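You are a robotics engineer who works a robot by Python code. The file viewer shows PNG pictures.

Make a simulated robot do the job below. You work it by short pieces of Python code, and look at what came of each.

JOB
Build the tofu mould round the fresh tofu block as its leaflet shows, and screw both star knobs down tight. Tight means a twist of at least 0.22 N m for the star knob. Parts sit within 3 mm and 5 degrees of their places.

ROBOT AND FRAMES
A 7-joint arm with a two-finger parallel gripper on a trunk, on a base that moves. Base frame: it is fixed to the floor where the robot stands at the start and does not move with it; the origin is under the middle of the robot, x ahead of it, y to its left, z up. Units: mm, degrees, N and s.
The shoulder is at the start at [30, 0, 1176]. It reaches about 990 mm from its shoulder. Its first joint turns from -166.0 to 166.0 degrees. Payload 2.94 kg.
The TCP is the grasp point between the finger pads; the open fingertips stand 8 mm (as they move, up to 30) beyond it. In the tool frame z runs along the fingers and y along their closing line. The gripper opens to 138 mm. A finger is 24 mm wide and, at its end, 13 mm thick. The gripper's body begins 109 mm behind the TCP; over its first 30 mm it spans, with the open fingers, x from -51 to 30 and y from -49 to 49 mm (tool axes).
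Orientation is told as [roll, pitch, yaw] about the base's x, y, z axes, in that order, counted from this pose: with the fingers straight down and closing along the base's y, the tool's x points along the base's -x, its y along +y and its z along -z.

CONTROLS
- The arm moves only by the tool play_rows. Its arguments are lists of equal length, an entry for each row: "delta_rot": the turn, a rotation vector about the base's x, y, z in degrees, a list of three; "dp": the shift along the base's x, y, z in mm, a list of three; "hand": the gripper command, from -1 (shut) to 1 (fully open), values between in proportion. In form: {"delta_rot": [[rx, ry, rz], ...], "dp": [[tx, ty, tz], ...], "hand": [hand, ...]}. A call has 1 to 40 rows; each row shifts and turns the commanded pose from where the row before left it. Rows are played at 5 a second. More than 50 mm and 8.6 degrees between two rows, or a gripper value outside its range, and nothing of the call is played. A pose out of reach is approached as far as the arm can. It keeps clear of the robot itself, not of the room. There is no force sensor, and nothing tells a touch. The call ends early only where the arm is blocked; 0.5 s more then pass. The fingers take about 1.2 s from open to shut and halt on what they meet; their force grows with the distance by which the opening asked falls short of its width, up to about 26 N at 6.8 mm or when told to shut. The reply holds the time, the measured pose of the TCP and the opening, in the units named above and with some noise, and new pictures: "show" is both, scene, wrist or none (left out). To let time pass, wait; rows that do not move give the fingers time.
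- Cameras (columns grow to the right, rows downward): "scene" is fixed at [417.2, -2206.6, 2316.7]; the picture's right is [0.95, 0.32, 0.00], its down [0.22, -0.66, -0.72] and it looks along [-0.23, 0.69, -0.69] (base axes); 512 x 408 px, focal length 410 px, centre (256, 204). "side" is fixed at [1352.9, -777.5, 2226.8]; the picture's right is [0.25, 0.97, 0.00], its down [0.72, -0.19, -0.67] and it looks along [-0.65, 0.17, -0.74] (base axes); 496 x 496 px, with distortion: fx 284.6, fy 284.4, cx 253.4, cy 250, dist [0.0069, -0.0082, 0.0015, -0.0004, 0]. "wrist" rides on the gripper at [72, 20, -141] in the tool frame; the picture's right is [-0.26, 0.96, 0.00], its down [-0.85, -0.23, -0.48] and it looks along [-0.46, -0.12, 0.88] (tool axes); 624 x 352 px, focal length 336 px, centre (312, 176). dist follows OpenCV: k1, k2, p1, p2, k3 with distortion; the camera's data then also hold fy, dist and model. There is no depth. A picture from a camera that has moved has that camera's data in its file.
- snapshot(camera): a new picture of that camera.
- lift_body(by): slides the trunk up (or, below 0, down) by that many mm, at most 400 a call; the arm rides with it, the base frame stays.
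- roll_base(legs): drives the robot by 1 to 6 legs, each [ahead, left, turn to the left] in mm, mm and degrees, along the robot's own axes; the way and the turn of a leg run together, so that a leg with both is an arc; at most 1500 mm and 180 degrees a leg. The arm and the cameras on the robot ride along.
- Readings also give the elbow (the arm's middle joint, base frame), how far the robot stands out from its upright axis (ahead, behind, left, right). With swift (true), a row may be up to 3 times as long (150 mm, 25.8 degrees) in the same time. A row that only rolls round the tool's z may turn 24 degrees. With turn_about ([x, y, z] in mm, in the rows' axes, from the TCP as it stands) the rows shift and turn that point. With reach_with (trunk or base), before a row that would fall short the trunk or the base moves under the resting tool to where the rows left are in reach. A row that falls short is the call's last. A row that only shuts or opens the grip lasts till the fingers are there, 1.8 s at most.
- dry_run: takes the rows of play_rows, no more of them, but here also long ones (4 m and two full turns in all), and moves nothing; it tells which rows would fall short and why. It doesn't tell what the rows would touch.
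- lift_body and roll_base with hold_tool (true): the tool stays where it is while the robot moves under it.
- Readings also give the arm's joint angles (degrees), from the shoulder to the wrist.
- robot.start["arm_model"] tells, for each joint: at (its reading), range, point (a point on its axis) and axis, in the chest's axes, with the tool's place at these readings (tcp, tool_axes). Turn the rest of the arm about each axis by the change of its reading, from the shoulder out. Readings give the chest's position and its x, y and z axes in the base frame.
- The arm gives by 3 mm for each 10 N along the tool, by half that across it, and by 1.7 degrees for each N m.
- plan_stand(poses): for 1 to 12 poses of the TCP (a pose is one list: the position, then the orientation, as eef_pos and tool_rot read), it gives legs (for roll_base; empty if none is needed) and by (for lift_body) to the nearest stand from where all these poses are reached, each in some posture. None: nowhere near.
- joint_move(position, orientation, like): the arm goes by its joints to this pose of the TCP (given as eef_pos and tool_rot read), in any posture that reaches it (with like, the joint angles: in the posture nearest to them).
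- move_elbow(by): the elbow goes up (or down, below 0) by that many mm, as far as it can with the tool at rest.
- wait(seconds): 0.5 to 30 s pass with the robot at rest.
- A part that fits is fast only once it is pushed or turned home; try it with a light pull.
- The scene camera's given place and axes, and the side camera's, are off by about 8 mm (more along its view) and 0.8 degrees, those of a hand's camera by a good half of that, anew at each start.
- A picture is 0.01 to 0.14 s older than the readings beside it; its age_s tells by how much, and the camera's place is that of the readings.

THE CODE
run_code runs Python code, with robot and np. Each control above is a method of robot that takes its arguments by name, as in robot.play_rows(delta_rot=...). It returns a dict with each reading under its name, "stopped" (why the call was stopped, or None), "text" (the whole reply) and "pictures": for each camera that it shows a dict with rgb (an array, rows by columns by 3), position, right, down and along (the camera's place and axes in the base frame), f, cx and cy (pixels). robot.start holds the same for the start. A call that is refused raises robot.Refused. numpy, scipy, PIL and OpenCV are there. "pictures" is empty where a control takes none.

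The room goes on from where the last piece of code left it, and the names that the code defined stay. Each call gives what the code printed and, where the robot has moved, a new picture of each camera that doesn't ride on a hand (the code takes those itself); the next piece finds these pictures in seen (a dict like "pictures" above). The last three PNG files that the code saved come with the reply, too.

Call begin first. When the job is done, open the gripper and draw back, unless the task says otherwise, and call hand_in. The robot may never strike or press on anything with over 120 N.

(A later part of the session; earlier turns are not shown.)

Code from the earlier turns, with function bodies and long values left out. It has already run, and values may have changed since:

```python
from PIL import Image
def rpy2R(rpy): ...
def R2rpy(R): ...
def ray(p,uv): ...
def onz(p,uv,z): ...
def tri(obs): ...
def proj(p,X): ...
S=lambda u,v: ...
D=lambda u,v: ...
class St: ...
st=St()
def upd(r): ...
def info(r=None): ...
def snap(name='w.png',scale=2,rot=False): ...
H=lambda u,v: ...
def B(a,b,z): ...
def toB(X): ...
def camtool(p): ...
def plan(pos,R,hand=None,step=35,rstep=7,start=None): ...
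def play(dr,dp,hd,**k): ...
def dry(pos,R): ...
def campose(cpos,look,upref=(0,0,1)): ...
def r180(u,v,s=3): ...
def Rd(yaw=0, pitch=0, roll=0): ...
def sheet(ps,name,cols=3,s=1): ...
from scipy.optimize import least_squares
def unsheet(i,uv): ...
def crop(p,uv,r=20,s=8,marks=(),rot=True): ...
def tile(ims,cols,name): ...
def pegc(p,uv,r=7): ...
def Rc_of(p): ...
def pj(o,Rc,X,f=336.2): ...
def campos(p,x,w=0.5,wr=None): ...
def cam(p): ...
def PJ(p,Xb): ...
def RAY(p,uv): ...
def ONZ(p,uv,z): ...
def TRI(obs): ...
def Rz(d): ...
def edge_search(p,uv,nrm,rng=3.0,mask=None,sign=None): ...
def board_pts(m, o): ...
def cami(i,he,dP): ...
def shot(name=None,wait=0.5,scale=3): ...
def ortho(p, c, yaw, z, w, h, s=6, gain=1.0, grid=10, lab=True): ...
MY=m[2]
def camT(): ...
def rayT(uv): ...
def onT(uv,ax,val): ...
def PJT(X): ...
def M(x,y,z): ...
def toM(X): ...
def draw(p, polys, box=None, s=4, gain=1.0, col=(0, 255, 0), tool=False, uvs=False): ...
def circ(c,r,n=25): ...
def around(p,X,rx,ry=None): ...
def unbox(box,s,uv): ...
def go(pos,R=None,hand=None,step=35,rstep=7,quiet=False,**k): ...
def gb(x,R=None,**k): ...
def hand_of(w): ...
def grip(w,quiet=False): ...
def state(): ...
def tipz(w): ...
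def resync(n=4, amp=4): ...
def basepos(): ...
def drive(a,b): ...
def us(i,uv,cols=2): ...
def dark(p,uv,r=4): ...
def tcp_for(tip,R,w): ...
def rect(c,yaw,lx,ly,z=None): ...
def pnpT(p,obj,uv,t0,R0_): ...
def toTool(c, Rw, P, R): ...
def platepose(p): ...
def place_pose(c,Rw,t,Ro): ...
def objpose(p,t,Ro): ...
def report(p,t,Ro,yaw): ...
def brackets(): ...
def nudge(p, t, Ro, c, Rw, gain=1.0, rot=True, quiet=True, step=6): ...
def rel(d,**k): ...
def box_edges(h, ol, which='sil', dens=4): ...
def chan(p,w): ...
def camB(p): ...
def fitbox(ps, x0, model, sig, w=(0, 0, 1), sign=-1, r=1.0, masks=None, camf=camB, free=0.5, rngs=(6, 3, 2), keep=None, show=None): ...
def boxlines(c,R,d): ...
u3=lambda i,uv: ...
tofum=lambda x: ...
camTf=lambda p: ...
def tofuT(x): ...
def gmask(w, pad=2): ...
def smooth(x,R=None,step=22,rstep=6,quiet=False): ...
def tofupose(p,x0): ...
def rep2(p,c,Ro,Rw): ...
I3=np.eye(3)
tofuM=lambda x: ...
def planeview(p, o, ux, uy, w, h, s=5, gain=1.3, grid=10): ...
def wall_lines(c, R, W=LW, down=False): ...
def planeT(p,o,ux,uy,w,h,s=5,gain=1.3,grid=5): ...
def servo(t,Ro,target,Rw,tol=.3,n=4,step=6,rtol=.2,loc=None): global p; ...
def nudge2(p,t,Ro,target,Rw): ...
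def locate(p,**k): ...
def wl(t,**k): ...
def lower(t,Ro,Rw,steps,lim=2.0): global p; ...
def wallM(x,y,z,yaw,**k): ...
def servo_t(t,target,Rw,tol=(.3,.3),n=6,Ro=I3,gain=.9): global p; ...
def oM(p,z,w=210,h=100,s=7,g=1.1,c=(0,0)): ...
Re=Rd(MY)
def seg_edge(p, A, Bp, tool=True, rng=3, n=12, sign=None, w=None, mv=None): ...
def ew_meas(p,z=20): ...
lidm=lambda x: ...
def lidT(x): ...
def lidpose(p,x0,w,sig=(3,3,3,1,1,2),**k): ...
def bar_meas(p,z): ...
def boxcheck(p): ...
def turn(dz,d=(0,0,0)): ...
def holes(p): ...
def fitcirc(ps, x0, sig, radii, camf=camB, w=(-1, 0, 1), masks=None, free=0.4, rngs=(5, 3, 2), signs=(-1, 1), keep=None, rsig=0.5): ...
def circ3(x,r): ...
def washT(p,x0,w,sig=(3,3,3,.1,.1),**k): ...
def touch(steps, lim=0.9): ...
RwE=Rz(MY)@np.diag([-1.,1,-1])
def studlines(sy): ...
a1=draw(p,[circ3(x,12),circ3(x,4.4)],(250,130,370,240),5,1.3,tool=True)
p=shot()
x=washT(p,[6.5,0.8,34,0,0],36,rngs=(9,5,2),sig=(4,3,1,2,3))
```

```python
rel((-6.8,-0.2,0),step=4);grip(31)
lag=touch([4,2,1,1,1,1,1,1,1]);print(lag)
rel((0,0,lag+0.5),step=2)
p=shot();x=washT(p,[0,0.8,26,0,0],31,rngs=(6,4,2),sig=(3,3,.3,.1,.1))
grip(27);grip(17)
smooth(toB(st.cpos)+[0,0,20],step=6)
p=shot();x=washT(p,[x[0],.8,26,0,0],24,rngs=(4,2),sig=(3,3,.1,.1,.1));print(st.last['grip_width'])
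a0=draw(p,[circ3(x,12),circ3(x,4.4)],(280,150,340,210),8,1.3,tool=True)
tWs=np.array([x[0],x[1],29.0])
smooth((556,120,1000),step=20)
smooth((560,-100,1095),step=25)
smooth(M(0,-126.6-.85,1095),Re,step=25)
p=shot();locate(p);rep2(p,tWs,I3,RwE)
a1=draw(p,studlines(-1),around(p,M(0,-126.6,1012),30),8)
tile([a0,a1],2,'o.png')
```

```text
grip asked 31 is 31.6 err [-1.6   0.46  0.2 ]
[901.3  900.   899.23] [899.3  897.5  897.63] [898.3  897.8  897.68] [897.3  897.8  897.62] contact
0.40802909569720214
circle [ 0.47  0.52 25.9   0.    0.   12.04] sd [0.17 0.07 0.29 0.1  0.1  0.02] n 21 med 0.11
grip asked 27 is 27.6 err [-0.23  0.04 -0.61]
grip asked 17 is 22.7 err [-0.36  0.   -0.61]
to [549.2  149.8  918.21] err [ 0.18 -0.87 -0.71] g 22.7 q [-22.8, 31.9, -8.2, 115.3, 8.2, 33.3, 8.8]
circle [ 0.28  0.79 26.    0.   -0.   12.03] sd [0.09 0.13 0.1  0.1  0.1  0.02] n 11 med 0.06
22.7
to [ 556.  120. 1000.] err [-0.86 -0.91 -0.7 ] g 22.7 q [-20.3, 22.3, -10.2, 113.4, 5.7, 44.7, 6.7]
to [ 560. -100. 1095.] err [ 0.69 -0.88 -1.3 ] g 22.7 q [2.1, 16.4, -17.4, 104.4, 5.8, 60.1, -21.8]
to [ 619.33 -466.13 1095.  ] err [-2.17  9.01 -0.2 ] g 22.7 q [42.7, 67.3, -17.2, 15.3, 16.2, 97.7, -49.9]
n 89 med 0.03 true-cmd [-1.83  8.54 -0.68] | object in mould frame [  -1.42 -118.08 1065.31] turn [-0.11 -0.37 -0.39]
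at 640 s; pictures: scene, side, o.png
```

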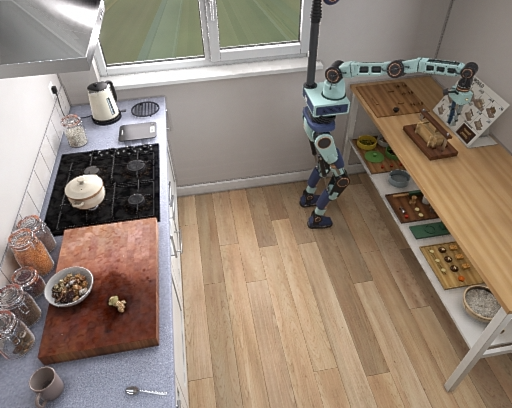

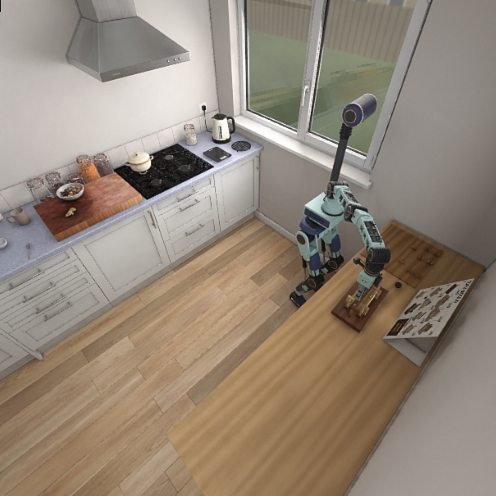

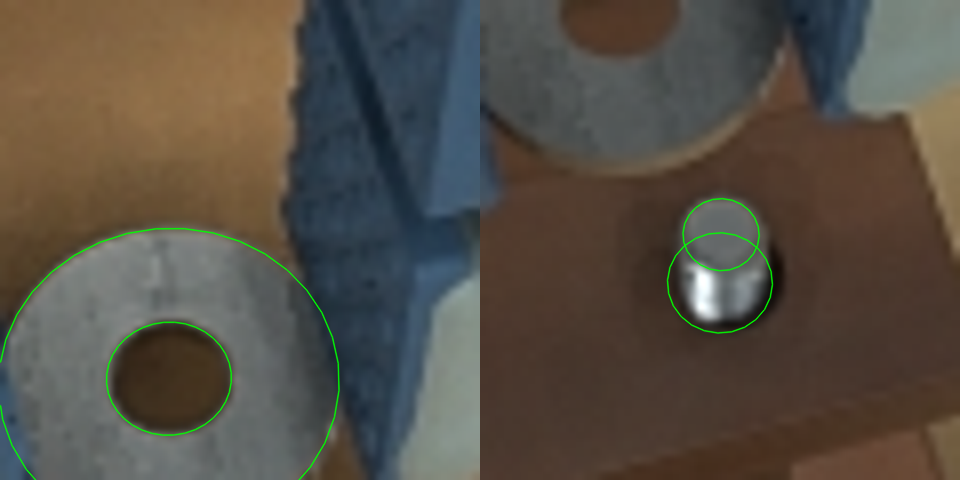

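```python
smooth((570,-250,1100),step=25)
drive(100,-215)
resync()
smooth(M(0,-126.6-.85,1095),Re,step=20)
p=shot();locate(p);rep2(p,tWs,I3,RwE)
a1=draw(p,studlines(-1),around(p,M(0,-126.6,1012),30),7)
nudge(p,tWs,I3,M(0.05,-126.8,1022),RwE);p=shot();locate(p)
e,er,ok=servo_t(tWs,(0.05,-126.8,1015),RwE,tol=(.3,.3),gain=.7)
a2=draw(p,studlines(-1),around(p,M(0,-126.6,1012),30),7)
a3=draw(p,[],around(p,M(0,-126.6,1012),30),7,1.4)
tile([a1,a2,a3],3,'o.png')
```

```text
to [ 570. -250. 1100.] err [-1.4   8.68  0.6 ] g 22.7 q [16.5, 25.9, -20.5, 90.2, 9.8, 65.3, -41.8]
chest B [  99.42 -212.55 1174.8 ] heading 29.197633158996762 trunk [-395.0, 58.0]
resync [-0.22  0.35  0.63] [0. 0. 0.] sd [0.63 0.49 0.45]
to [ 619.33 -466.13 1095.  ] err [ 1.08  0.23 -0.4 ] g 22.7 q [14.8, 31.9, -18.8, 81.4, 10.6, 68.2, -38.1]
n 88 med 0.03 true-cmd [ 0.38  0.07 -0.13] | object in mould frame [   0.21 -126.66 1065.87] turn [-0.1  -0.23  0.18]
n 77 med 0.02 true-cmd [-0.04  0.5  -0.04] | object in mould frame [  -0.44 -126.34 1022.09] turn [-0.    0.17  0.14]
n 82 med 0.03 true-cmd [ 1.    0.63 -0.44] | object in mould frame [   1.08 -126.73 1014.6 ] turn [0.   0.21 0.13]
n 79 med 0.02 true-cmd [ 0.46 -0.05 -0.26] | object in mould frame [  -0.24 -127.43 1015.06] turn [0.02 0.26 0.13]
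n 82 med 0.03 true-cmd [ 0.68  0.68 -0.16] | object in mould frame [   0.21 -126.29 1015.12] turn [-0.03  0.29  0.15]
n 81 med 0.04 true-cmd [ 0.78  1.05 -0.12] | object in mould frame [   0.21 -126.28 1015.07] turn [-0.03  0.3   0.15]
n 79 med 0.02 true-cmd [ 0.49  0.22 -0.14] | object in mould frame [  -0.21 -127.42 1015.  ] turn [0.04 0.26 0.15]
n 78 med 0.02 true-cmd [ 0.35 -0.22 -0.13] | object in mould frame [  -0.19 -127.43 1015.02] turn [0.04 0.25 0.15]
at 658 s; pictures: scene, side, o.png
```

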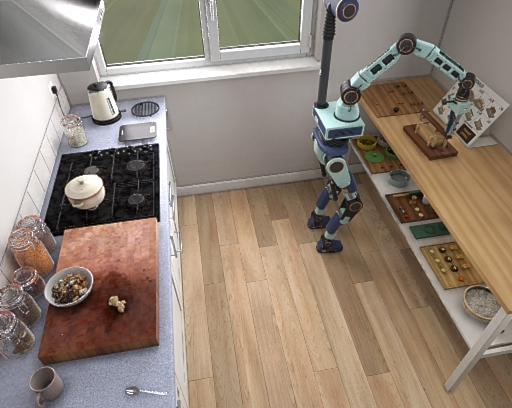

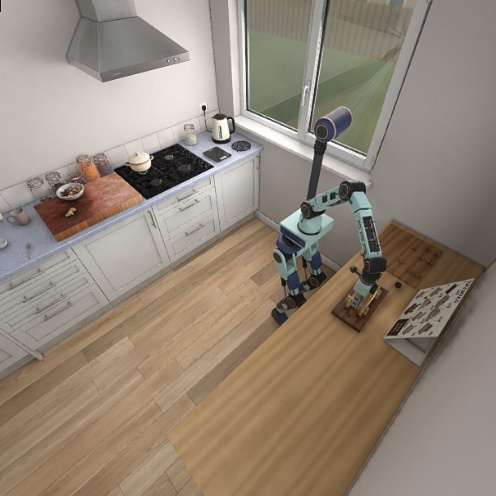

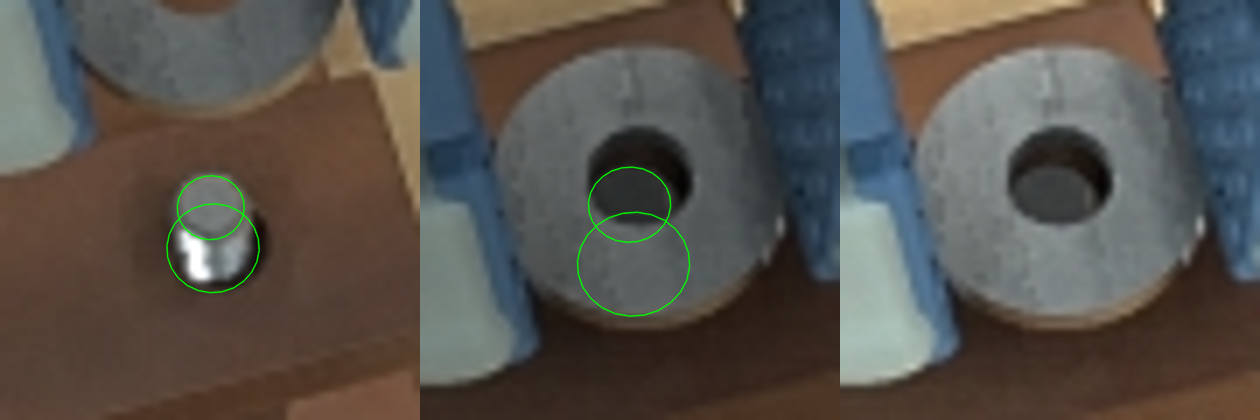

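```python
def servo_b(t,target,Rw,tol=.3,n=6,Ro=I3,gain=.6,away=(-3,4,4)):
    global p
    for i in range(n+1):
        e,er=rep2(p,t,Ro,Rw);d=np.array(target)-e
        if np.hypot(*d[:2])<tol and abs(d[2])<1.2: return e,er,True
        if i==n: break
        rel(away,step=7);rel(Rz(MY)@(d*gain)-np.array(away),step=7);p=shot();locate(p)
    return e,er,False
e,er,ok=servo_b(tWs,(0.25,-126.95,1015),RwE,tol=.4)
ims=[]
e,er,lag=lower(tWs,I3,RwE,[1.5,1.5,1.5,1.5],lim=1.5);ims.append(draw(p,[],around(p,M(0,-126.6,1010),30),6))
if lag<1.5:
    e,er,lag=lower(tWs,I3,RwE,[3,3,1.5,1.5,1,1,1],lim=1.3);ims.append(draw(p,[],around(p,M(0,-126.6,1005),30),6))
tile(ims,3,'o.png')
```

```text
object in mould frame [  -0.19 -127.43 1015.02] turn [0.04 0.25 0.15]
n 80 med 0.02 true-cmd [ 0.17 -0.07 -0.56] | object in mould frame [  -0.1  -126.99 1014.57] turn [0.02 0.25 0.13]
n 80 med 0.02 true-cmd [-0.04  0.01  0.09] | object in mould frame [  -0.29 -126.9  1013.72] turn [-0.01  0.24  0.12]
n 79 med 0.02 true-cmd [ 0.28 -0.09 -0.21] | object in mould frame [  -0.   -127.02 1011.92] turn [0.01 0.27 0.12]
n 81 med 0.02 true-cmd [-0.04 -0.01  0.59] | object in mould frame [  -0.3  -126.93 1011.22] turn [-0.01  0.24  0.11]
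n 75 med 0.02 true-cmd [ 0.03  0.06 -0.13] | object in mould frame [  -0.23 -126.88 1009.  ] turn [-0.04  0.24  0.1 ]
n 50 med 0.02 true-cmd [-0.15 -0.1  -0.56] | object in mould frame [  -0.41 -126.99 1005.58] turn [0.04 0.22 0.14]
n 33 med 0.02 true-cmd [-0.1  -0.1  -0.03] | object in mould frame [  -0.34 -127.   1003.1 ] turn [0.   0.19 0.16]
n 34 med 0.02 true-cmd [ 0.12 -0.22  0.05] | object in mould frame [  -0.16 -127.13 1001.68] turn [0.03 0.26 0.15]
n 34 med 0.04 true-cmd [ 0.04 -0.33  0.21] | object in mould frame [  -0.21 -127.23 1000.34] turn [0.03 0.18 0.15]
n 35 med 0.02 true-cmd [ 0.21 -0.29  1.17] | object in mould frame [  -0.01 -127.23 1000.3 ] turn [-0.04  0.13  0.13]
contact, lag 1.3
at 669 s; pictures: scene, side, o.png
```

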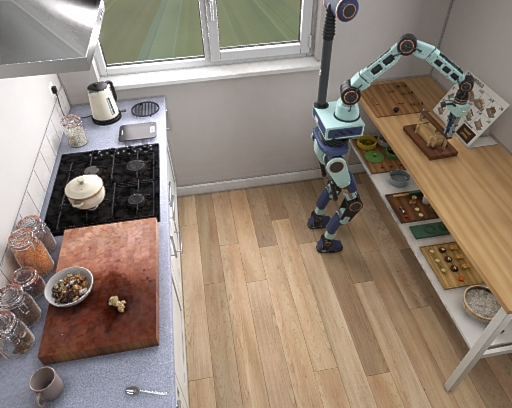

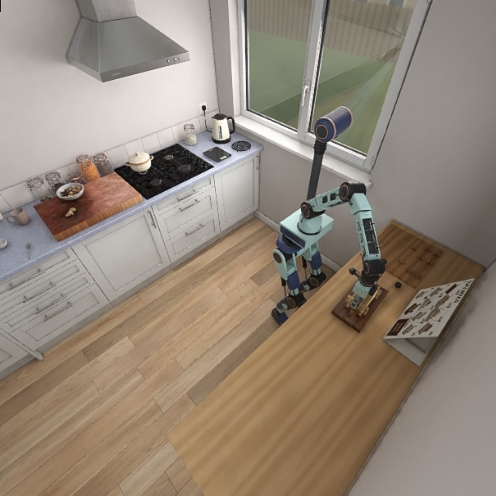

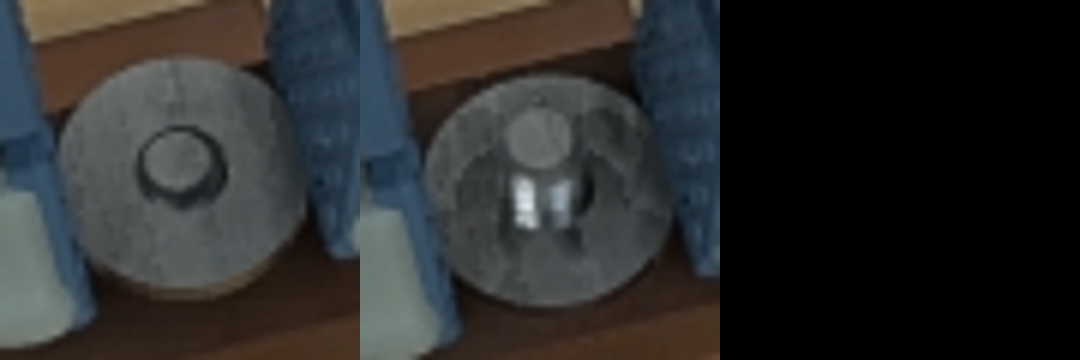

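```python
rel((0,0,0.8))
grip(36)
rel((0,0,50),step=15)
gb((612,-300,1100),Rd(15,0),hand=1)
gb((640,-82,1060),Rd(15,0))
kA=[];kB=[]
for x,R in [((640,-82,975),Rd(15,-15)),((696,-82,960),Rd(15,0)),((715,-82,965),Rd(15,15))]:
    gb(x,R);kA.append(shot())
gb((640,-40,1000),Rd(15,0))
for x,R in [((575,6,970),Rd(15,15)),((555,6,965),Rd(15,0)),((490,6,965),Rd(15,-20))]:
    gb(x,R);kB.append(shot())
XA=np.array([696,-81.8,888.]);XB=np.array([555.2,6.1,893.5])
tile([planeview(q,X,(0,-1,0),(1,0,0),60,70,5,2.2) for X,l in ((XA,kA),(XB,kB)) for q in l],6,'o.png')
tile([planeview(kA[0],XA-[0,0,13],(0,-1,0),(0,0,1),60,60,8,2.2,5),planeview(kB[2],XB-[0,0,13],(0,-1,0),(0,0,1),60,60,8,2.2,5)],2,'o2.png')
```

```text
grip asked 36 is 36.0 err [ 0.12 -1.59  0.17]
to [ 612. -300. 1100.] err [0.34 0.02 1.9 ] rot [-0.14 -0.24 -0.2 ] g 137.5 q [0.1, 21.4, -12.9, 95.6, 5.1, 63.3, -29.1]
to [ 640.  -82. 1060.] err [ 0.73  0.1  -0.5 ] rot [-0.17 -0.15 -0.2 ] g 137.5 q [-20.5, 29.3, -8.5, 90.1, 4.6, 60.8, -3.7]
to [640. -82. 975.] err [ 0.09 -0.23 -0.5 ] rot [ 0.12 -0.07 -0.17] g 137.5 q [-19.1, 28.0, -6.2, 110.6, 7.1, 26.5, -6.7]
to [696. -82. 960.] err [-0.36  0.99 -0.3 ] rot [ 0.04  0.22 -0.  ] g 137.5 q [-17.1, 45.0, -6.7, 80.5, 5.9, 55.0, -5.8]
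to [715. -82. 965.] err [-0.52 -0.31  1.2 ] rot [-0.03  0.1  -0.  ] g 137.5 q [-15.4, 61.1, -6.7, 49.7, 5.1, 84.5, -4.4]
to [ 640.  -40. 1000.] err [0.73 0.18 0.6 ] rot [ 0.17 -0.26 -0.1 ] g 137.5 q [-24.5, 35.3, -8.5, 90.8, 6.2, 54.0, -0.7]
to [575.   6. 970.] err [0.39 0.91 1.2 ] rot [-0.12  0.07  0.33] g 137.5 q [-28.9, 42.6, -6.3, 84.7, 6.9, 67.9, 5.3]
to [555.   6. 965.] err [ 0.98  2.18 -0.7 ] rot [ 0.12 -0.07  0.1 ] g 137.5 q [-33.0, 30.8, -7.3, 105.9, 5.4, 43.5, 7.9]
to [490.   6. 965.] err [0.1  1.54 0.4 ] rot [ 0.05 -0.19 -0.  ] g 137.5 q [-54.4, 17.4, -20.2, 134.7, -6.9, 10.0, 27.9]
at 685 s; pictures: scene, side, o.png, o2.png
```

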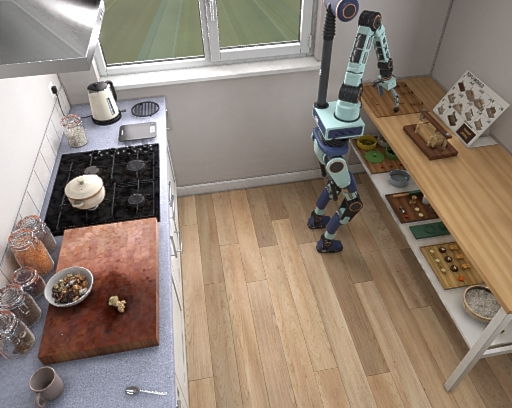

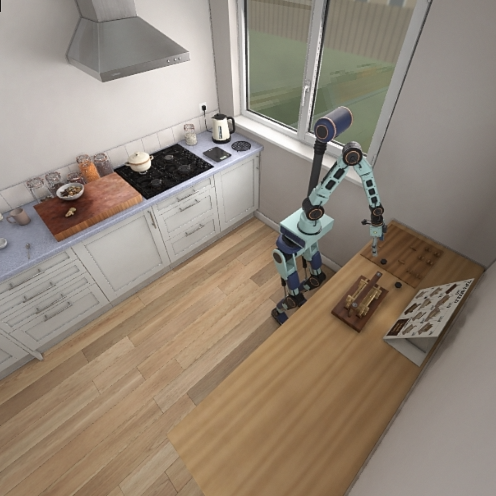

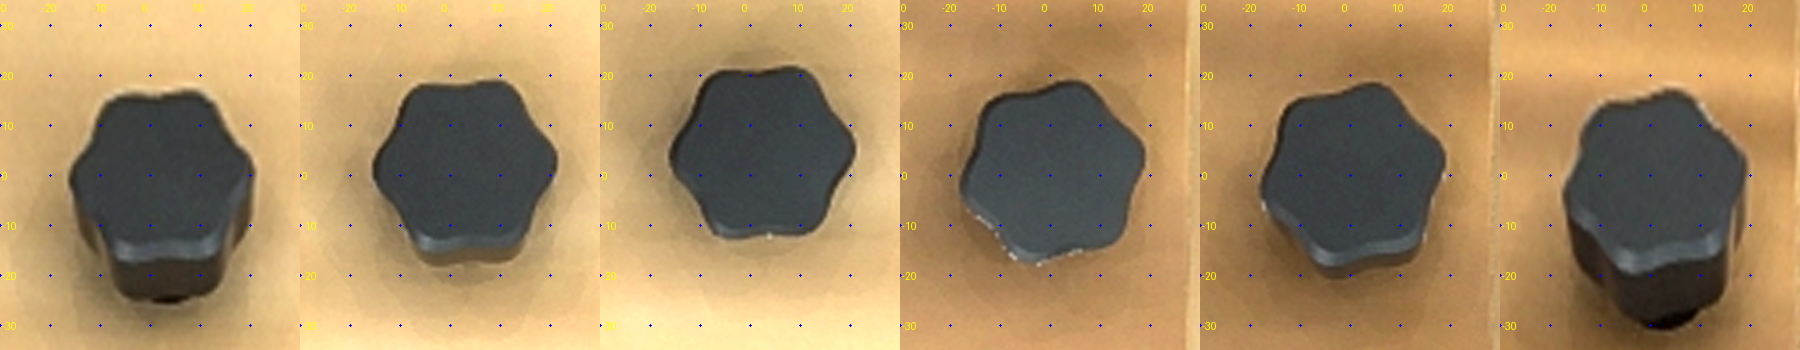

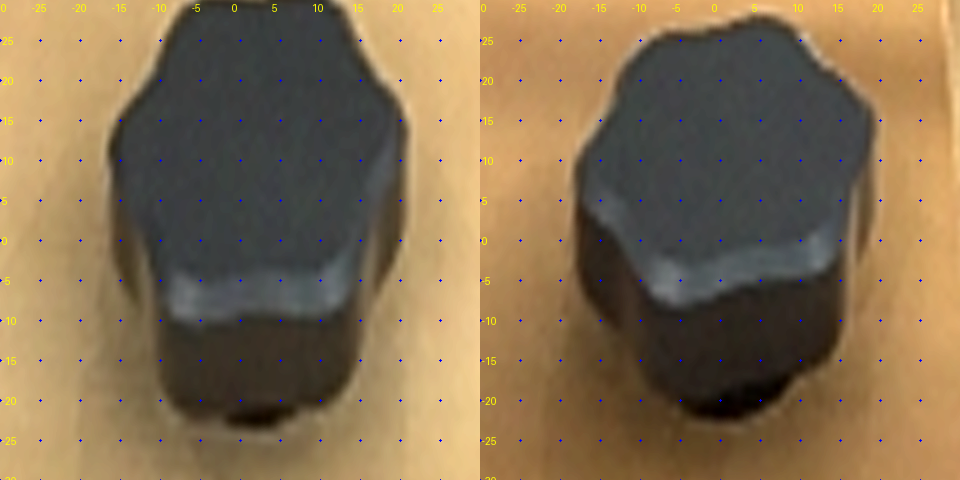

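```python
def kprof(th,phi,r0,r1): 
    r=r0+r1*np.cos(6*(th-np.radians(phi)));return np.stack([r*np.cos(th),r*np.sin(th),0*th],1)
def fitknob(ps,x0,sig,camf=camB,masks=None,free=.4,rngs=(7,4,2),down=-1,quiet=False):
    # x: centre of the upper rim (3), lobe angle, r0, r1, head height
    x0=np.array(x0,float);x=x0.copy();nx=7;sig=np.array(sig,float);dv=np.zeros((len(ps),3))
    Q=[chan(p,(1.5,0,-.6)) for p in ps];cams=[camf(p) for p in ps];th=np.linspace(0,2*np.pi,72,endpoint=False)
    def pts(x,low,t=th): return x[:3]+kprof(t+np.radians(x[3]),x[3],x[4],x[5])+np.outer(low,[0,0,down*x[6]])
    for rng in rngs:
        obs=[]
        for i in range(len(ps)):
            o,Rc=cams[i];o=o+dv[i];P=pts(x,0*th);T=pts(x,0*th,th+.01)-P;N=np.stack([T[:,1],-T[:,0],0*th],1);N/=np.linalg.norm(N,axis=1)[:,None]
            v=o-P;cs=(N*v).sum(1)/np.linalg.norm(v,axis=1);low=(cs>0)*1.
            P=pts(x,low);uv=pj(o,Rc,P);t=pj(o,Rc,P+T)-uv;t/=np.linalg.norm(t,axis=1)[:,None];n=np.stack([-t[:,1],t[:,0]],1)
            n*=np.sign(((pj(o,Rc,P+N)-uv)*n).sum(1))[:,None]
            e,ok,g=edge_search(Q[i],uv,n,rng,masks[i] if masks is not None else None,1);obs.append((low,ok,e,n))
        def f(y):
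            dd=y[nx:].reshape(-1,3);rr=np.concatenate([(((pj(cams[i][0]+dd[i],cams[i][1],pts(y,low))-e)*n).sum(1))[ok]/.4 for i,(low,ok,e,n) in enumerate(obs)])
            return np.r_[np.sign(rr)*np.sqrt(np.log1p(rr*rr)),(y[:nx]-x0)/sig,y[nx:]/free]
        s=least_squares(f,np.r_[x,dv.ravel()]);x=s.x[:nx];dv=s.x[nx:].reshape(-1,3)
    if not quiet: print('knob',x,'sd',np.sqrt(np.diag(np.linalg.inv(s.jac.T@s.jac)))[:nx],'n',sum(o[1].sum() for o in obs),'med',round(float(np.median(np.abs(s.fun[:-len(s.x)])))*.4,2))
    return x
def klines(x,down=-1):
    t=np.linspace(0,2*np.pi,73);P=x[:3]+kprof(t,x[3],x[4],x[5]);return [P,P+[0,0,down*x[6]]]
xA=fitknob(kA,[700,-84.5,883,33.5,17.5,1.2,11],[3,3,4,5,1,1,3])
xB=fitknob(kB,[556,5.5,891,42,17.5,1.2,11],[3,3,4,5,1,1,3])
tile([draw(q,klines(x),around(q,x[:3]-[0,0,5],38),4,1.8) for x,l in ((xA,kA),(xB,kB)) for q in l],6,'o.png')
```

```text
knob [700.93 -84.38 881.56  33.29  17.81   1.18  10.95] sd [0.42 0.23 0.9  0.3  0.08 0.04 0.3 ] n 207 med 0.09
knob [556.36   5.45 891.25  42.69  17.72   1.16  11.2 ] sd [0.38 0.23 0.74 0.31 0.07 0.04 0.27] n 207 med 0.14
at 685 s; pictures: o.png
```

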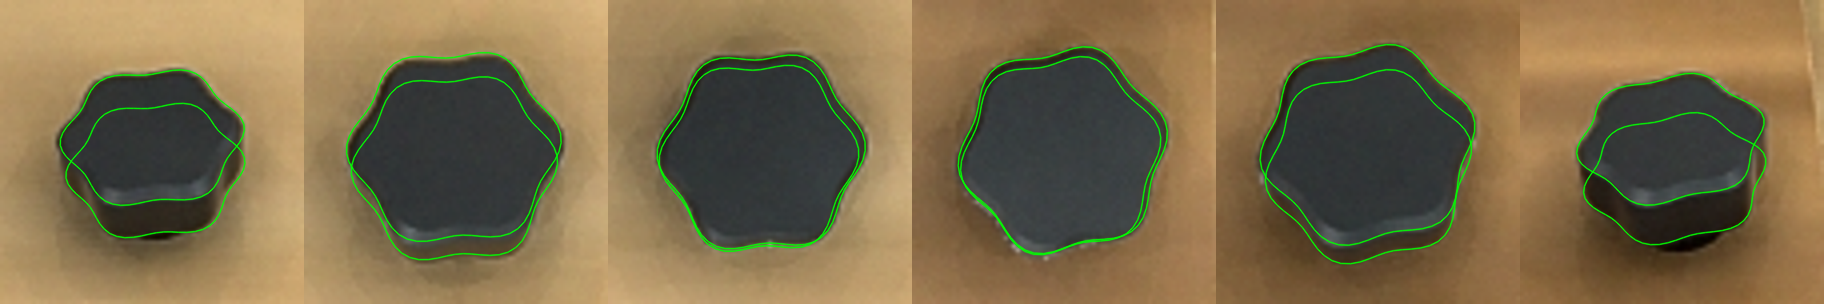

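```python
gb((556.4,5.5,990),Rd(42.7),hand=hand_of(52))
gb((556.4,5.5,940),step=15);resync()
def knobT(p,x0,w,sig=(3,3,2,6,.02,.02,.05),**k): return fitknob([p],x0,sig,camf=camTf,masks=[gmask(w,1)],free=.001,down=1,**k)
gb(np.array([556.4,5.5,906])+Rz(42.7)@[0,-.8,0],step=8)
p=shot();x=knobT(p,[0,.8,14.8,0,17.77,1.17,11.1],52)
a0=draw(p,klines(x,1),(235,130,385,260),4,1.5,tool=True)
d=np.array([x[0],x[1]-.8,0])
if np.abs(d).max()>.7: go(st.cpos+st.cR@d,quiet=True);p=shot();x=knobT(p,[0,.8,x[2],0,17.77,1.17,11.1],52)
grip(41);grip(25)
smooth(toB(st.cpos)+[0,0,20],step=6)
p=shot();xk=knobT(p,x,34)
tile([a0,draw(p,klines(xk,1),(235,130,385,260),4,1.5,tool=True)],2,'o.png')
```

```text
to [556.4   5.5 990. ] err [-0.14  1.96  0.3 ] rot [ 0.01  0.28 -0.  ] g 51.6 q [-25.8, 28.4, 1.4, 104.3, -0.8, 47.4, -15.0]
to [556.4   5.5 940. ] err [ 1.44  2.34 -0.6 ] rot [ 0.07  0.07 -0.3 ] g 51.6 q [-25.9, 33.6, 1.4, 106.0, -1.1, 40.4, -14.5]
resync [ 0.26  1.53 -0.09] [ 0.09 -0.06 -0.25] sd [0.78 0.56 0.56]
to [556.94   4.91 906.  ] err [ 1.51 -0.5   0.6 ] rot [-0.16 -0.01 -0.05] g 51.6 q [-25.7, 37.4, 1.4, 106.4, -1.4, 36.2, -14.4]
knob [ 0.36  1.   15.62 -0.09 17.77  1.17 11.09] sd [0.17 0.06 0.33 0.39 0.02 0.02 0.05] n 70 med 0.1
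grip asked 41 is 40.8 err [ 1.29 -0.49  1.1 ]
grip asked 25 is 37.9 err [ 1.27 -0.94  1.1 ]
to [556.94   4.91 926.  ] err [1.41 0.13 1.4 ] g 37.9 q [-25.5, 34.9, 1.6, 106.4, -1.3, 38.6, -14.5]
knob [-0.19  0.6  16.32 -0.34 17.77  1.17 11.1 ] sd [0.18 0.08 0.37 0.44 0.02 0.02 0.05] n 45 med 0.07
at 695 s; pictures: scene, side, o.png
```

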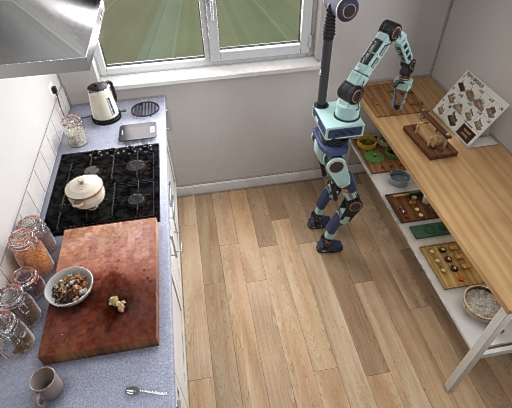

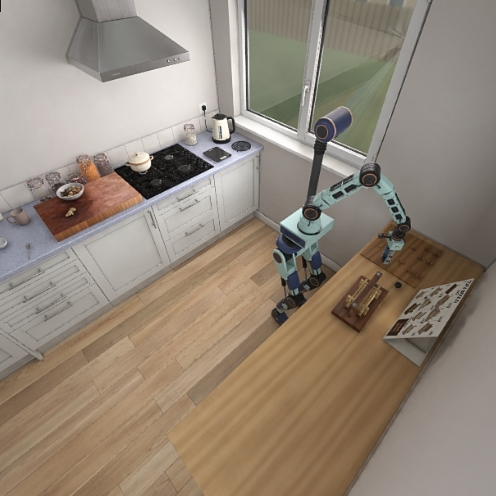

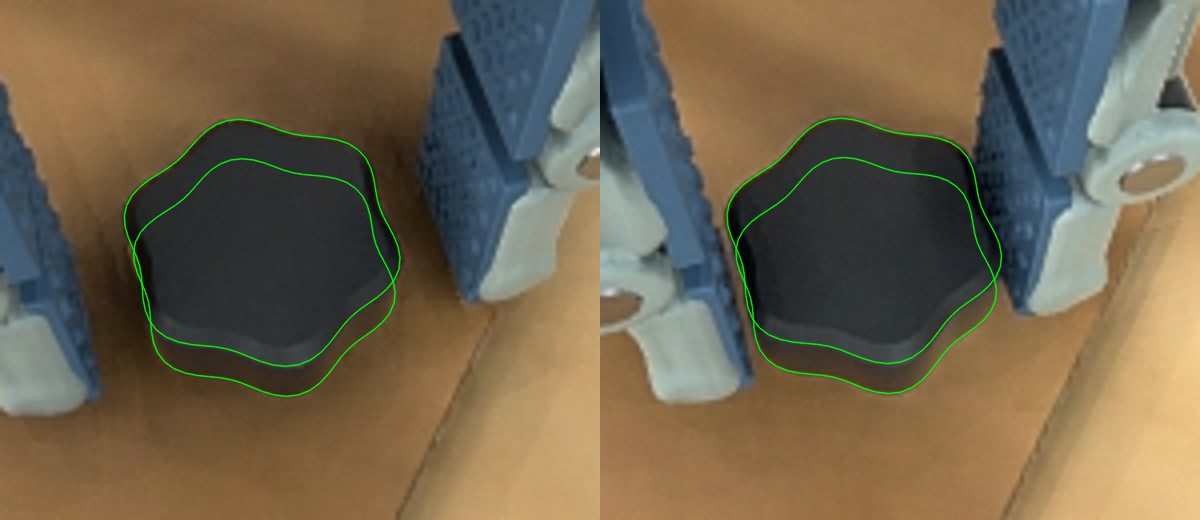

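```python
tK=np.array([0.0,0.7,38.4])
def RwK(psi): return Rz(psi)@np.diag([-1.,1,-1])
def psi_of(R): v=toB(-R[:,0]);return np.degrees(np.arctan2(v[1],v[0]))
def spin(deg,d=(0,0,0),rstep=8,about=None):
    n=int(np.ceil(abs(deg)/rstep));dp=[];R=st.cR.copy();pos=st.cpos.copy()
    for i in range(n):
        R2=Rz(deg/n)@R;s=B(*d)/n
        if about is not None: s=s+(R-R2)@np.array([about[0],about[1],0])
        dp.append(list(map(float,s)));R=R2;pos=pos+s
    r=play([[0,0,float(deg/n)]]*n,dp,[float(st.hand)]*n)
    if r['stopped']: st.cpos=st.pos.copy();st.cR=st.R.copy()
    else: st.cpos=pos;st.cR=R
    return r
smooth((560,-20,1000),step=20)
smooth((580,-110,1100),step=25)
smooth(M(0,126.65,1085),Rd(42.7),step=20);resync();gb(M(0,126.65,1085),Rd(42.7))
print(st.last['text'])
spin(107.3);ecc=[];ims=[]
for k in range(6):
    p=shot();locate(p);e,er=rep2(p,tK,I3,RwK(psi_of(st.cR)));print('   psi',round(psi_of(st.cR),1),st.last['joint angles'],p['txt'].split('sd')[1].split('|')[0])
    ecc.append((psi_of(st.cR),e,er));ims.append(draw(p,studlines(1)+[circ(M(.1,126.65,1003.2),12)],around(p,M(0,126.6,1012),25),5))
    if k<5: spin(-60)
tile(ims,6,'o.png')
```

```text
to [ 560.  -20. 1000.] err [ 1.55 -0.75  0.5 ] g 37.9 q [-22.3, 26.4, 1.8, 105.9, -1.0, 47.7, -17.6]
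to [ 580. -110. 1100.] err [ 0.43 -1.47  0.3 ] g 37.9 q [-12.6, 17.2, -0.2, 101.1, 0.2, 61.6, -29.9]
to [ 604.63 -212.46 1085.  ] err [ 1.17 -0.32  0.8 ] g 37.9 q [-2.6, 20.1, -3.3, 99.6, 1.1, 60.4, -43.8]
resync [ 1.48 -0.22  0.27] [-0.26  0.1   0.4 ] sd [0.98 0.85 0.48]
to [ 604.63 -212.46 1085.  ] err [-0.09 -0.31 -0.2 ] rot [ 0.28 -0.01 -0.2 ] g 37.9 q [-2.3, 19.9, -3.2, 100.1, 1.5, 60.1, -43.8]
time: 702.9
eef_pos: [631.9, 107.0, 1084.8]
tool_rot: [0.2, -0.2, 71.5]
grip_width: 37.9
joint angles: [-2.3, 19.9, -3.2, 100.1, 1.5, 60.1, -43.8]
elbow: [348.8, -46.4, 1502.1]
joints allow a turn about the tool's z of: [260.0, -140.0]
trunk travel left (down, up): [-395.0, 58.0]
robot x, y, heading: [190.8, -137.6, 29.6]
stands out: [559.0, 283.0, 283.0, 283.0]
chest position: [191.9, -138.0, 1175.3]
chest axes: [[0.8729, 0.4878, 0.0], [-0.4878, 0.8729, 0.0001], [0.0, -0.0001, 1.0]]
n 68 med 0.05 true-cmd [-0.49  0.72  0.05] | object in mould frame [  -0.87  126.99 1046.65] turn [ 0.27  0.05 -0.19]
   psi 150.0 [11.5, 20.4, 13.9, 99.9, -5.2, 60.5, -145.5]  [0.35 0.29 0.55] 
n 72 med 0.05 true-cmd [ 0.06  0.24 -0.15] | object in mould frame [  -0.58  127.09 1046.45] turn [ 0.25 -0.06 -0.  ]
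   psi 90.0 [3.6, 19.9, 4.1, 100.1, -1.3, 60.1, -88.9]  [0.27 0.28 0.29] 
n 87 med 0.04 true-cmd [ 0.28  0.28 -0.19] | object in mould frame [   0.2   127.62 1046.41] turn [ 0.12 -0.32 -0.09]
   psi 30.0 [-4.4, 19.7, -5.5, 100.3, 2.3, 59.8, -31.7]  [0.32 0.27 0.31] 
n 129 med 0.03 true-cmd [-0.26 -0.17  0.37] | object in mould frame [   0.29  126.92 1046.97] turn [-0.24 -0.26 -0.09]
   psi -30.0 [-12.5, 20.3, -15.5, 100.1, 5.9, 60.2, 25.3]  [0.26 0.45 0.28] 
n 75 med 0.03 true-cmd [-0.63 -0.17 -0.27] | object in mould frame [   0.07  126.34 1046.33] turn [-0.19 -0.01 -0.2 ]
   psi -90.0 [-22.5, 22.0, -28.3, 99.9, 11.5, 61.0, 80.8]  [0.3  0.51 0.48] 
n 58 med 0.03 true-cmd [-0.3   0.28  0.01] | object in mould frame [  -0.14  126.08 1046.62] turn [-0.37  0.26 -0.13]
   psi -150.0 [-31.2, 24.4, -39.8, 99.7, 17.0, 62.3, 136.2]  [0.37 0.48 0.49]
at 719 s; pictures: scene, side, o.png
```

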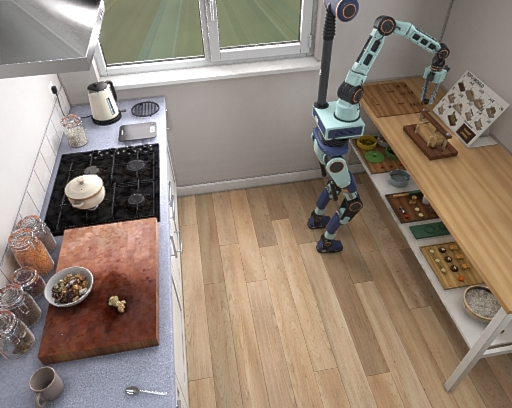

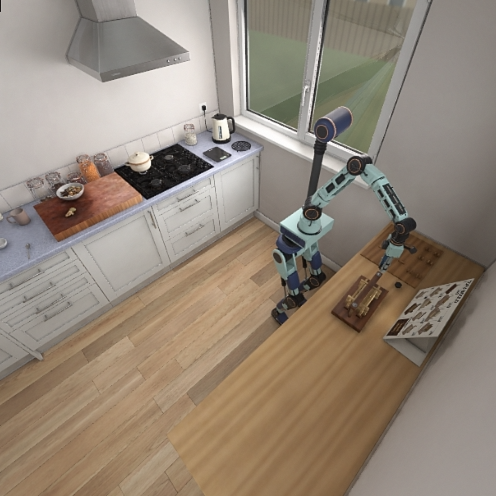

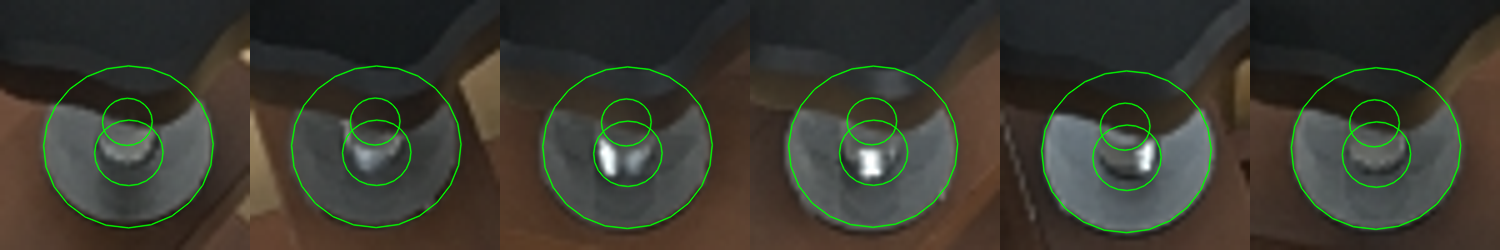

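```python
AB=(-0.3,0.45)
spin(310);Rk=RwK(160)
p=shot();locate(p);rep2(p,tK,I3,Rk);xk=knobT(p,xk,38)
nudge(p,tK,I3,M(0.1,126.8,1022),Rk);p=shot();locate(p)
e,er,ok=servo_b(tK,(0.1,126.8,1016),Rk,tol=.35,gain=.75,away=(-3,3,4))
e,er,lag=lower(tK,I3,Rk,[2,1.5,1,1,1,1,1,1,1.5,1.5,1.5],lim=1.6)
Image.fromarray(draw(p,[circ(M(.1,126.65,1003.2),12)],(220,110,400,290),4,1.3)).save('o.png')
```

```text
n 82 med 0.03 true-cmd [-0.42  0.46  0.36] | object in mould frame [  -0.75  126.4  1046.96] turn [-0.15  0.11 -0.28]
knob [-0.09  0.61 16.16 -0.24 17.77  1.17 11.09] sd [0.18 0.06 0.36 0.41 0.02 0.02 0.05] n 58 med 0.07
n 81 med 0.04 true-cmd [-0.82  0.68 -0.2 ] | object in mould frame [  -0.34  127.26 1021.44] turn [0.33 0.07 0.19]
n 82 med 0.03 true-cmd [-0.96  0.75 -0.13] | object in mould frame [  -0.11  127.   1017.43] turn [0.35 0.03 0.2 ]
n 82 med 0.03 true-cmd [-0.93  1.15  0.04] | object in mould frame [   0.12  127.26 1016.53] turn [0.37 0.   0.2 ]
n 81 med 0.04 true-cmd [-0.87  0.48  0.55] | object in mould frame [   0.09  126.26 1016.64] turn [0.39 0.05 0.18]
n 82 med 0.04 true-cmd [-0.8   0.49  0.25] | object in mould frame [   0.19  126.66 1015.86] turn [0.37 0.03 0.16]
n 81 med 0.03 true-cmd [-0.69  0.55  0.83] | object in mould frame [   0.3   126.7  1014.44] turn [0.36 0.03 0.19]
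n 79 med 0.02 true-cmd [-0.7   0.39  1.03] | object in mould frame [   0.31  126.55 1013.14] turn [ 0.37 -0.02  0.21]
n 81 med 0.03 true-cmd [-0.77  0.37  0.67] | object in mould frame [   0.2   126.58 1011.78] turn [0.44 0.04 0.19]
n 81 med 0.04 true-cmd [-0.73  0.65  0.26] | object in mould frame [   0.24  126.81 1010.37] turn [0.37 0.06 0.17]
n 81 med 0.03 true-cmd [-0.84  0.45  0.57] | object in mould frame [   0.1   126.61 1009.68] turn [0.37 0.1  0.22]
n 81 med 0.04 true-cmd [-1.26  0.65  0.03] | object in mould frame [  -0.42  126.82 1008.14] turn [0.34 0.26 0.24]
n 81 med 0.06 true-cmd [-1.32  0.81  1.21] | object in mould frame [  -0.43  126.93 1008.32] turn [0.26 0.19 0.25]
n 81 med 0.06 true-cmd [-1.4   0.82  2.06] | object in mould frame [  -0.48  126.94 1008.17] turn [0.25 0.16 0.24]
contact, lag 1.8
at 744 s; pictures: scene, side, o.png
```

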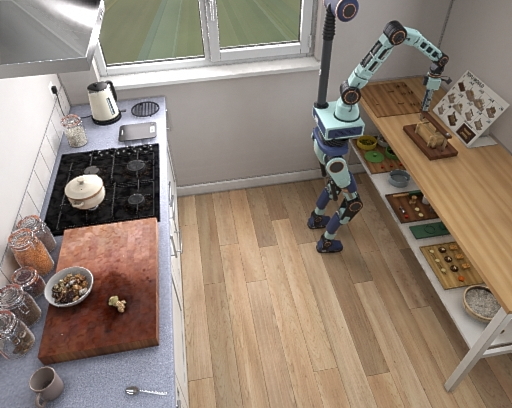

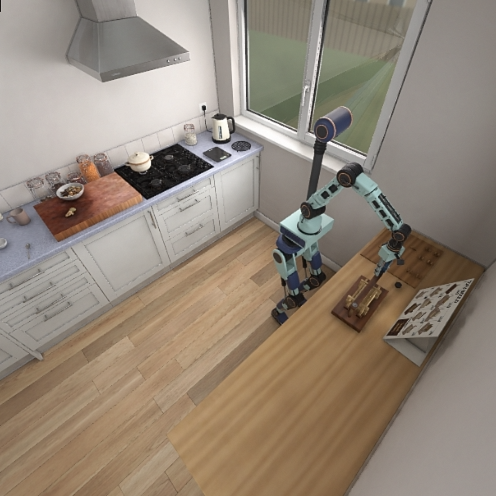

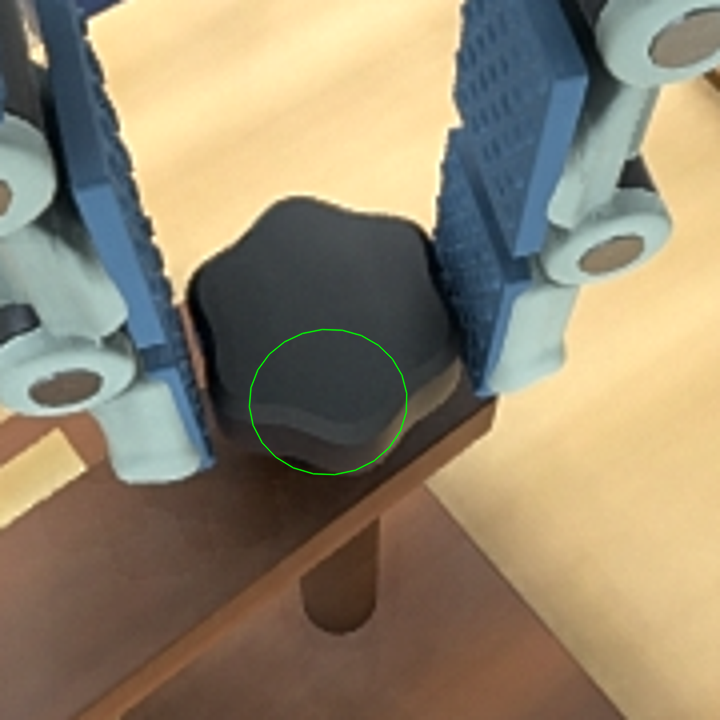

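```python
import io,contextlib
def kstat(w=38,tag=''):
    global p,xk
    p=shot()
    with contextlib.redirect_stdout(io.StringIO()): locate(p)
    xk=knobT(p,xk,w,quiet=True,sig=(3,3,1.5,10,.02,.02,.05),rngs=(5,3,2))
    e1,e2=state();ps=psi_of(st.cR);lagy=(psi_of(st.R)-ps+180)%360-180;lagc=(psi_of(p['true'][1])-ps+180)%360-180
    c,_=objpose(p,xk[:3]+[0,0,22.3],I3)
    print(tag,'psi %.0f'%ps,'TCPz cmd %.2f read %.2f %.2f seen %.2f'%(toB(st.cpos)[2],toB(st.cpos)[2]+e1[2],toB(st.cpos)[2]+e2[2],p['true'][0][2]),'| yaw lag %.2f %.2f'%(lagy,lagc),'| in hand',xk[:4],'| foot',toM(c),'g',st.last['grip_width'])
    return lagy,lagc,xk[3],toM(c)
kstat()
for k in range(6):
    spin(-55,(0,0,-1.25*55/360),about=AB);r_=kstat()
    if r_[0]>.7 or abs(r_[2])>4: break
```

```text
psi 160 TCPz cmd 1044.51 read 1045.90 1046.89 seen 1046.53 | yaw lag -0.08 -0.03 | in hand [-1.3   0.53 17.76  0.14] | foot [  -1.6   127.61 1006.47] g 37.9
 psi 105 TCPz cmd 1044.32 read 1045.70 1046.60 seen 1046.79 | yaw lag 0.02 0.06 | in hand [-0.4   0.59 16.36  0.26] | foot [  -0.13  127.59 1008.14] g 37.9
 psi 50 TCPz cmd 1044.13 read 1045.50 1046.11 seen 1046.21 | yaw lag -0.08 -0.14 | in hand [-1.09  0.61 17.57  0.31] | foot [   1.18  128.12 1006.35] g 37.9
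 psi -5 TCPz cmd 1043.94 read 1045.60 1046.05 seen 1045.95 | yaw lag -0.68 -0.59 | in hand [-1.28  0.57 17.75  0.44] | foot [   2.06  127.41 1005.91] g 37.9
 psi -60 TCPz cmd 1043.75 read 1045.40 1045.37 seen 1046.16 | yaw lag -0.58 -0.51 | in hand [-1.72  0.5  18.35 -0.14] | foot [   1.09  125.65 1005.51] g 37.9
 psi -115 TCPz cmd 1043.56 read 1045.20 1045.86 seen 1046.28 | yaw lag -0.48 -0.50 | in hand [-2.    0.51 18.83  0.1 ] | foot [  -0.81  125.39 1005.15] g 37.9
 psi -170 TCPz cmd 1043.37 read 1045.70 1044.19 seen 1044.91 | yaw lag -0.18 -0.23 | in hand [-2.43  0.34 19.53 -0.11] | foot [  -3.05  126.77 1003.09] g 37.9
at 758 s; pictures: scene, side
```

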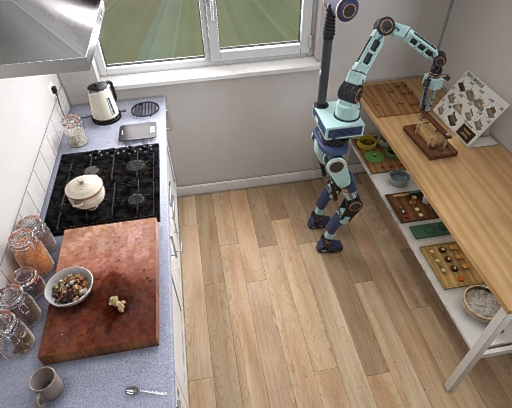

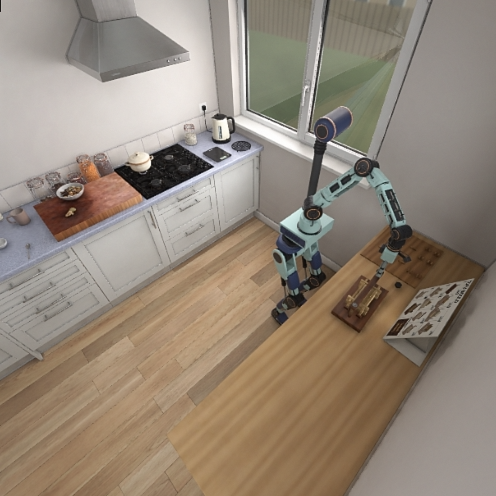

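```python
xk=np.array([-0.1,.6,16.1,0,17.77,1.17,11.1])
def kstat(w=38,tag='',fit=True):
    global p,xk
    p=shot()
    with contextlib.redirect_stdout(io.StringIO()): locate(p)
    if fit: xk=knobT(p,np.r_[xk[:2],KZ,xk[3],17.77,1.17,11.1],w,quiet=True,sig=(3,3,.05,15,.02,.02,.05),rngs=(5,3,2))
    e1,e2=state();ps=psi_of(st.cR);lagy=(psi_of(st.R)-ps+180)%360-180;lagc=(psi_of(p['true'][1])-ps+180)%360-180
    c,_=objpose(p,xk[:3]+[0,0,22.3],I3);zc=toB(st.cpos)[2]
    print(tag,'psi %.0f'%ps,'z cmd %.2f read %.2f %.2f seen %.2f'%(zc,zc+e1[2],zc+e2[2],p['true'][0][2]),'| yaw lag %.2f %.2f'%(lagy,lagc),'| hand',xk[:4],'| foot',toM(c),'g',st.last['grip_width'])
    return lagy,lagc,xk[3],toM(c)
KZ=16.1
kstat();pa=p
for dz in (1.5,1,1):
    rel((0,0,dz));kstat(tag='pull')
tile([draw(q,klines(xk,1),(235,120,395,270),4,1.5,tool=True) for q in (pa,p)],2,'o.png')
```

```text
psi -170 z cmd 1043.37 read 1045.70 1044.21 seen 1044.91 | yaw lag -0.18 -0.20 | hand [-0.28  0.52 16.1  -0.43] | foot [  -0.92  126.81 1006.51] g 37.9
pull psi -170 z cmd 1044.87 read 1045.70 1044.19 seen 1044.91 | yaw lag -0.18 -0.16 | hand [-0.3   0.54 16.11 -0.4 ] | foot [  -0.92  126.77 1006.5 ] g 37.9
pull psi -170 z cmd 1045.87 read 1045.70 1044.46 seen 1045.27 | yaw lag -0.18 -0.16 | hand [-0.29  0.53 16.11 -0.35] | foot [  -0.72  126.66 1006.86] g 37.9
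pull psi -170 z cmd 1046.87 read 1045.70 1044.40 seen 1045.26 | yaw lag -0.18 -0.16 | hand [-0.32  0.54 16.11 -0.32] | foot [  -0.8   126.66 1006.86] g 37.9
at 761 s; pictures: scene, side, o.png
```

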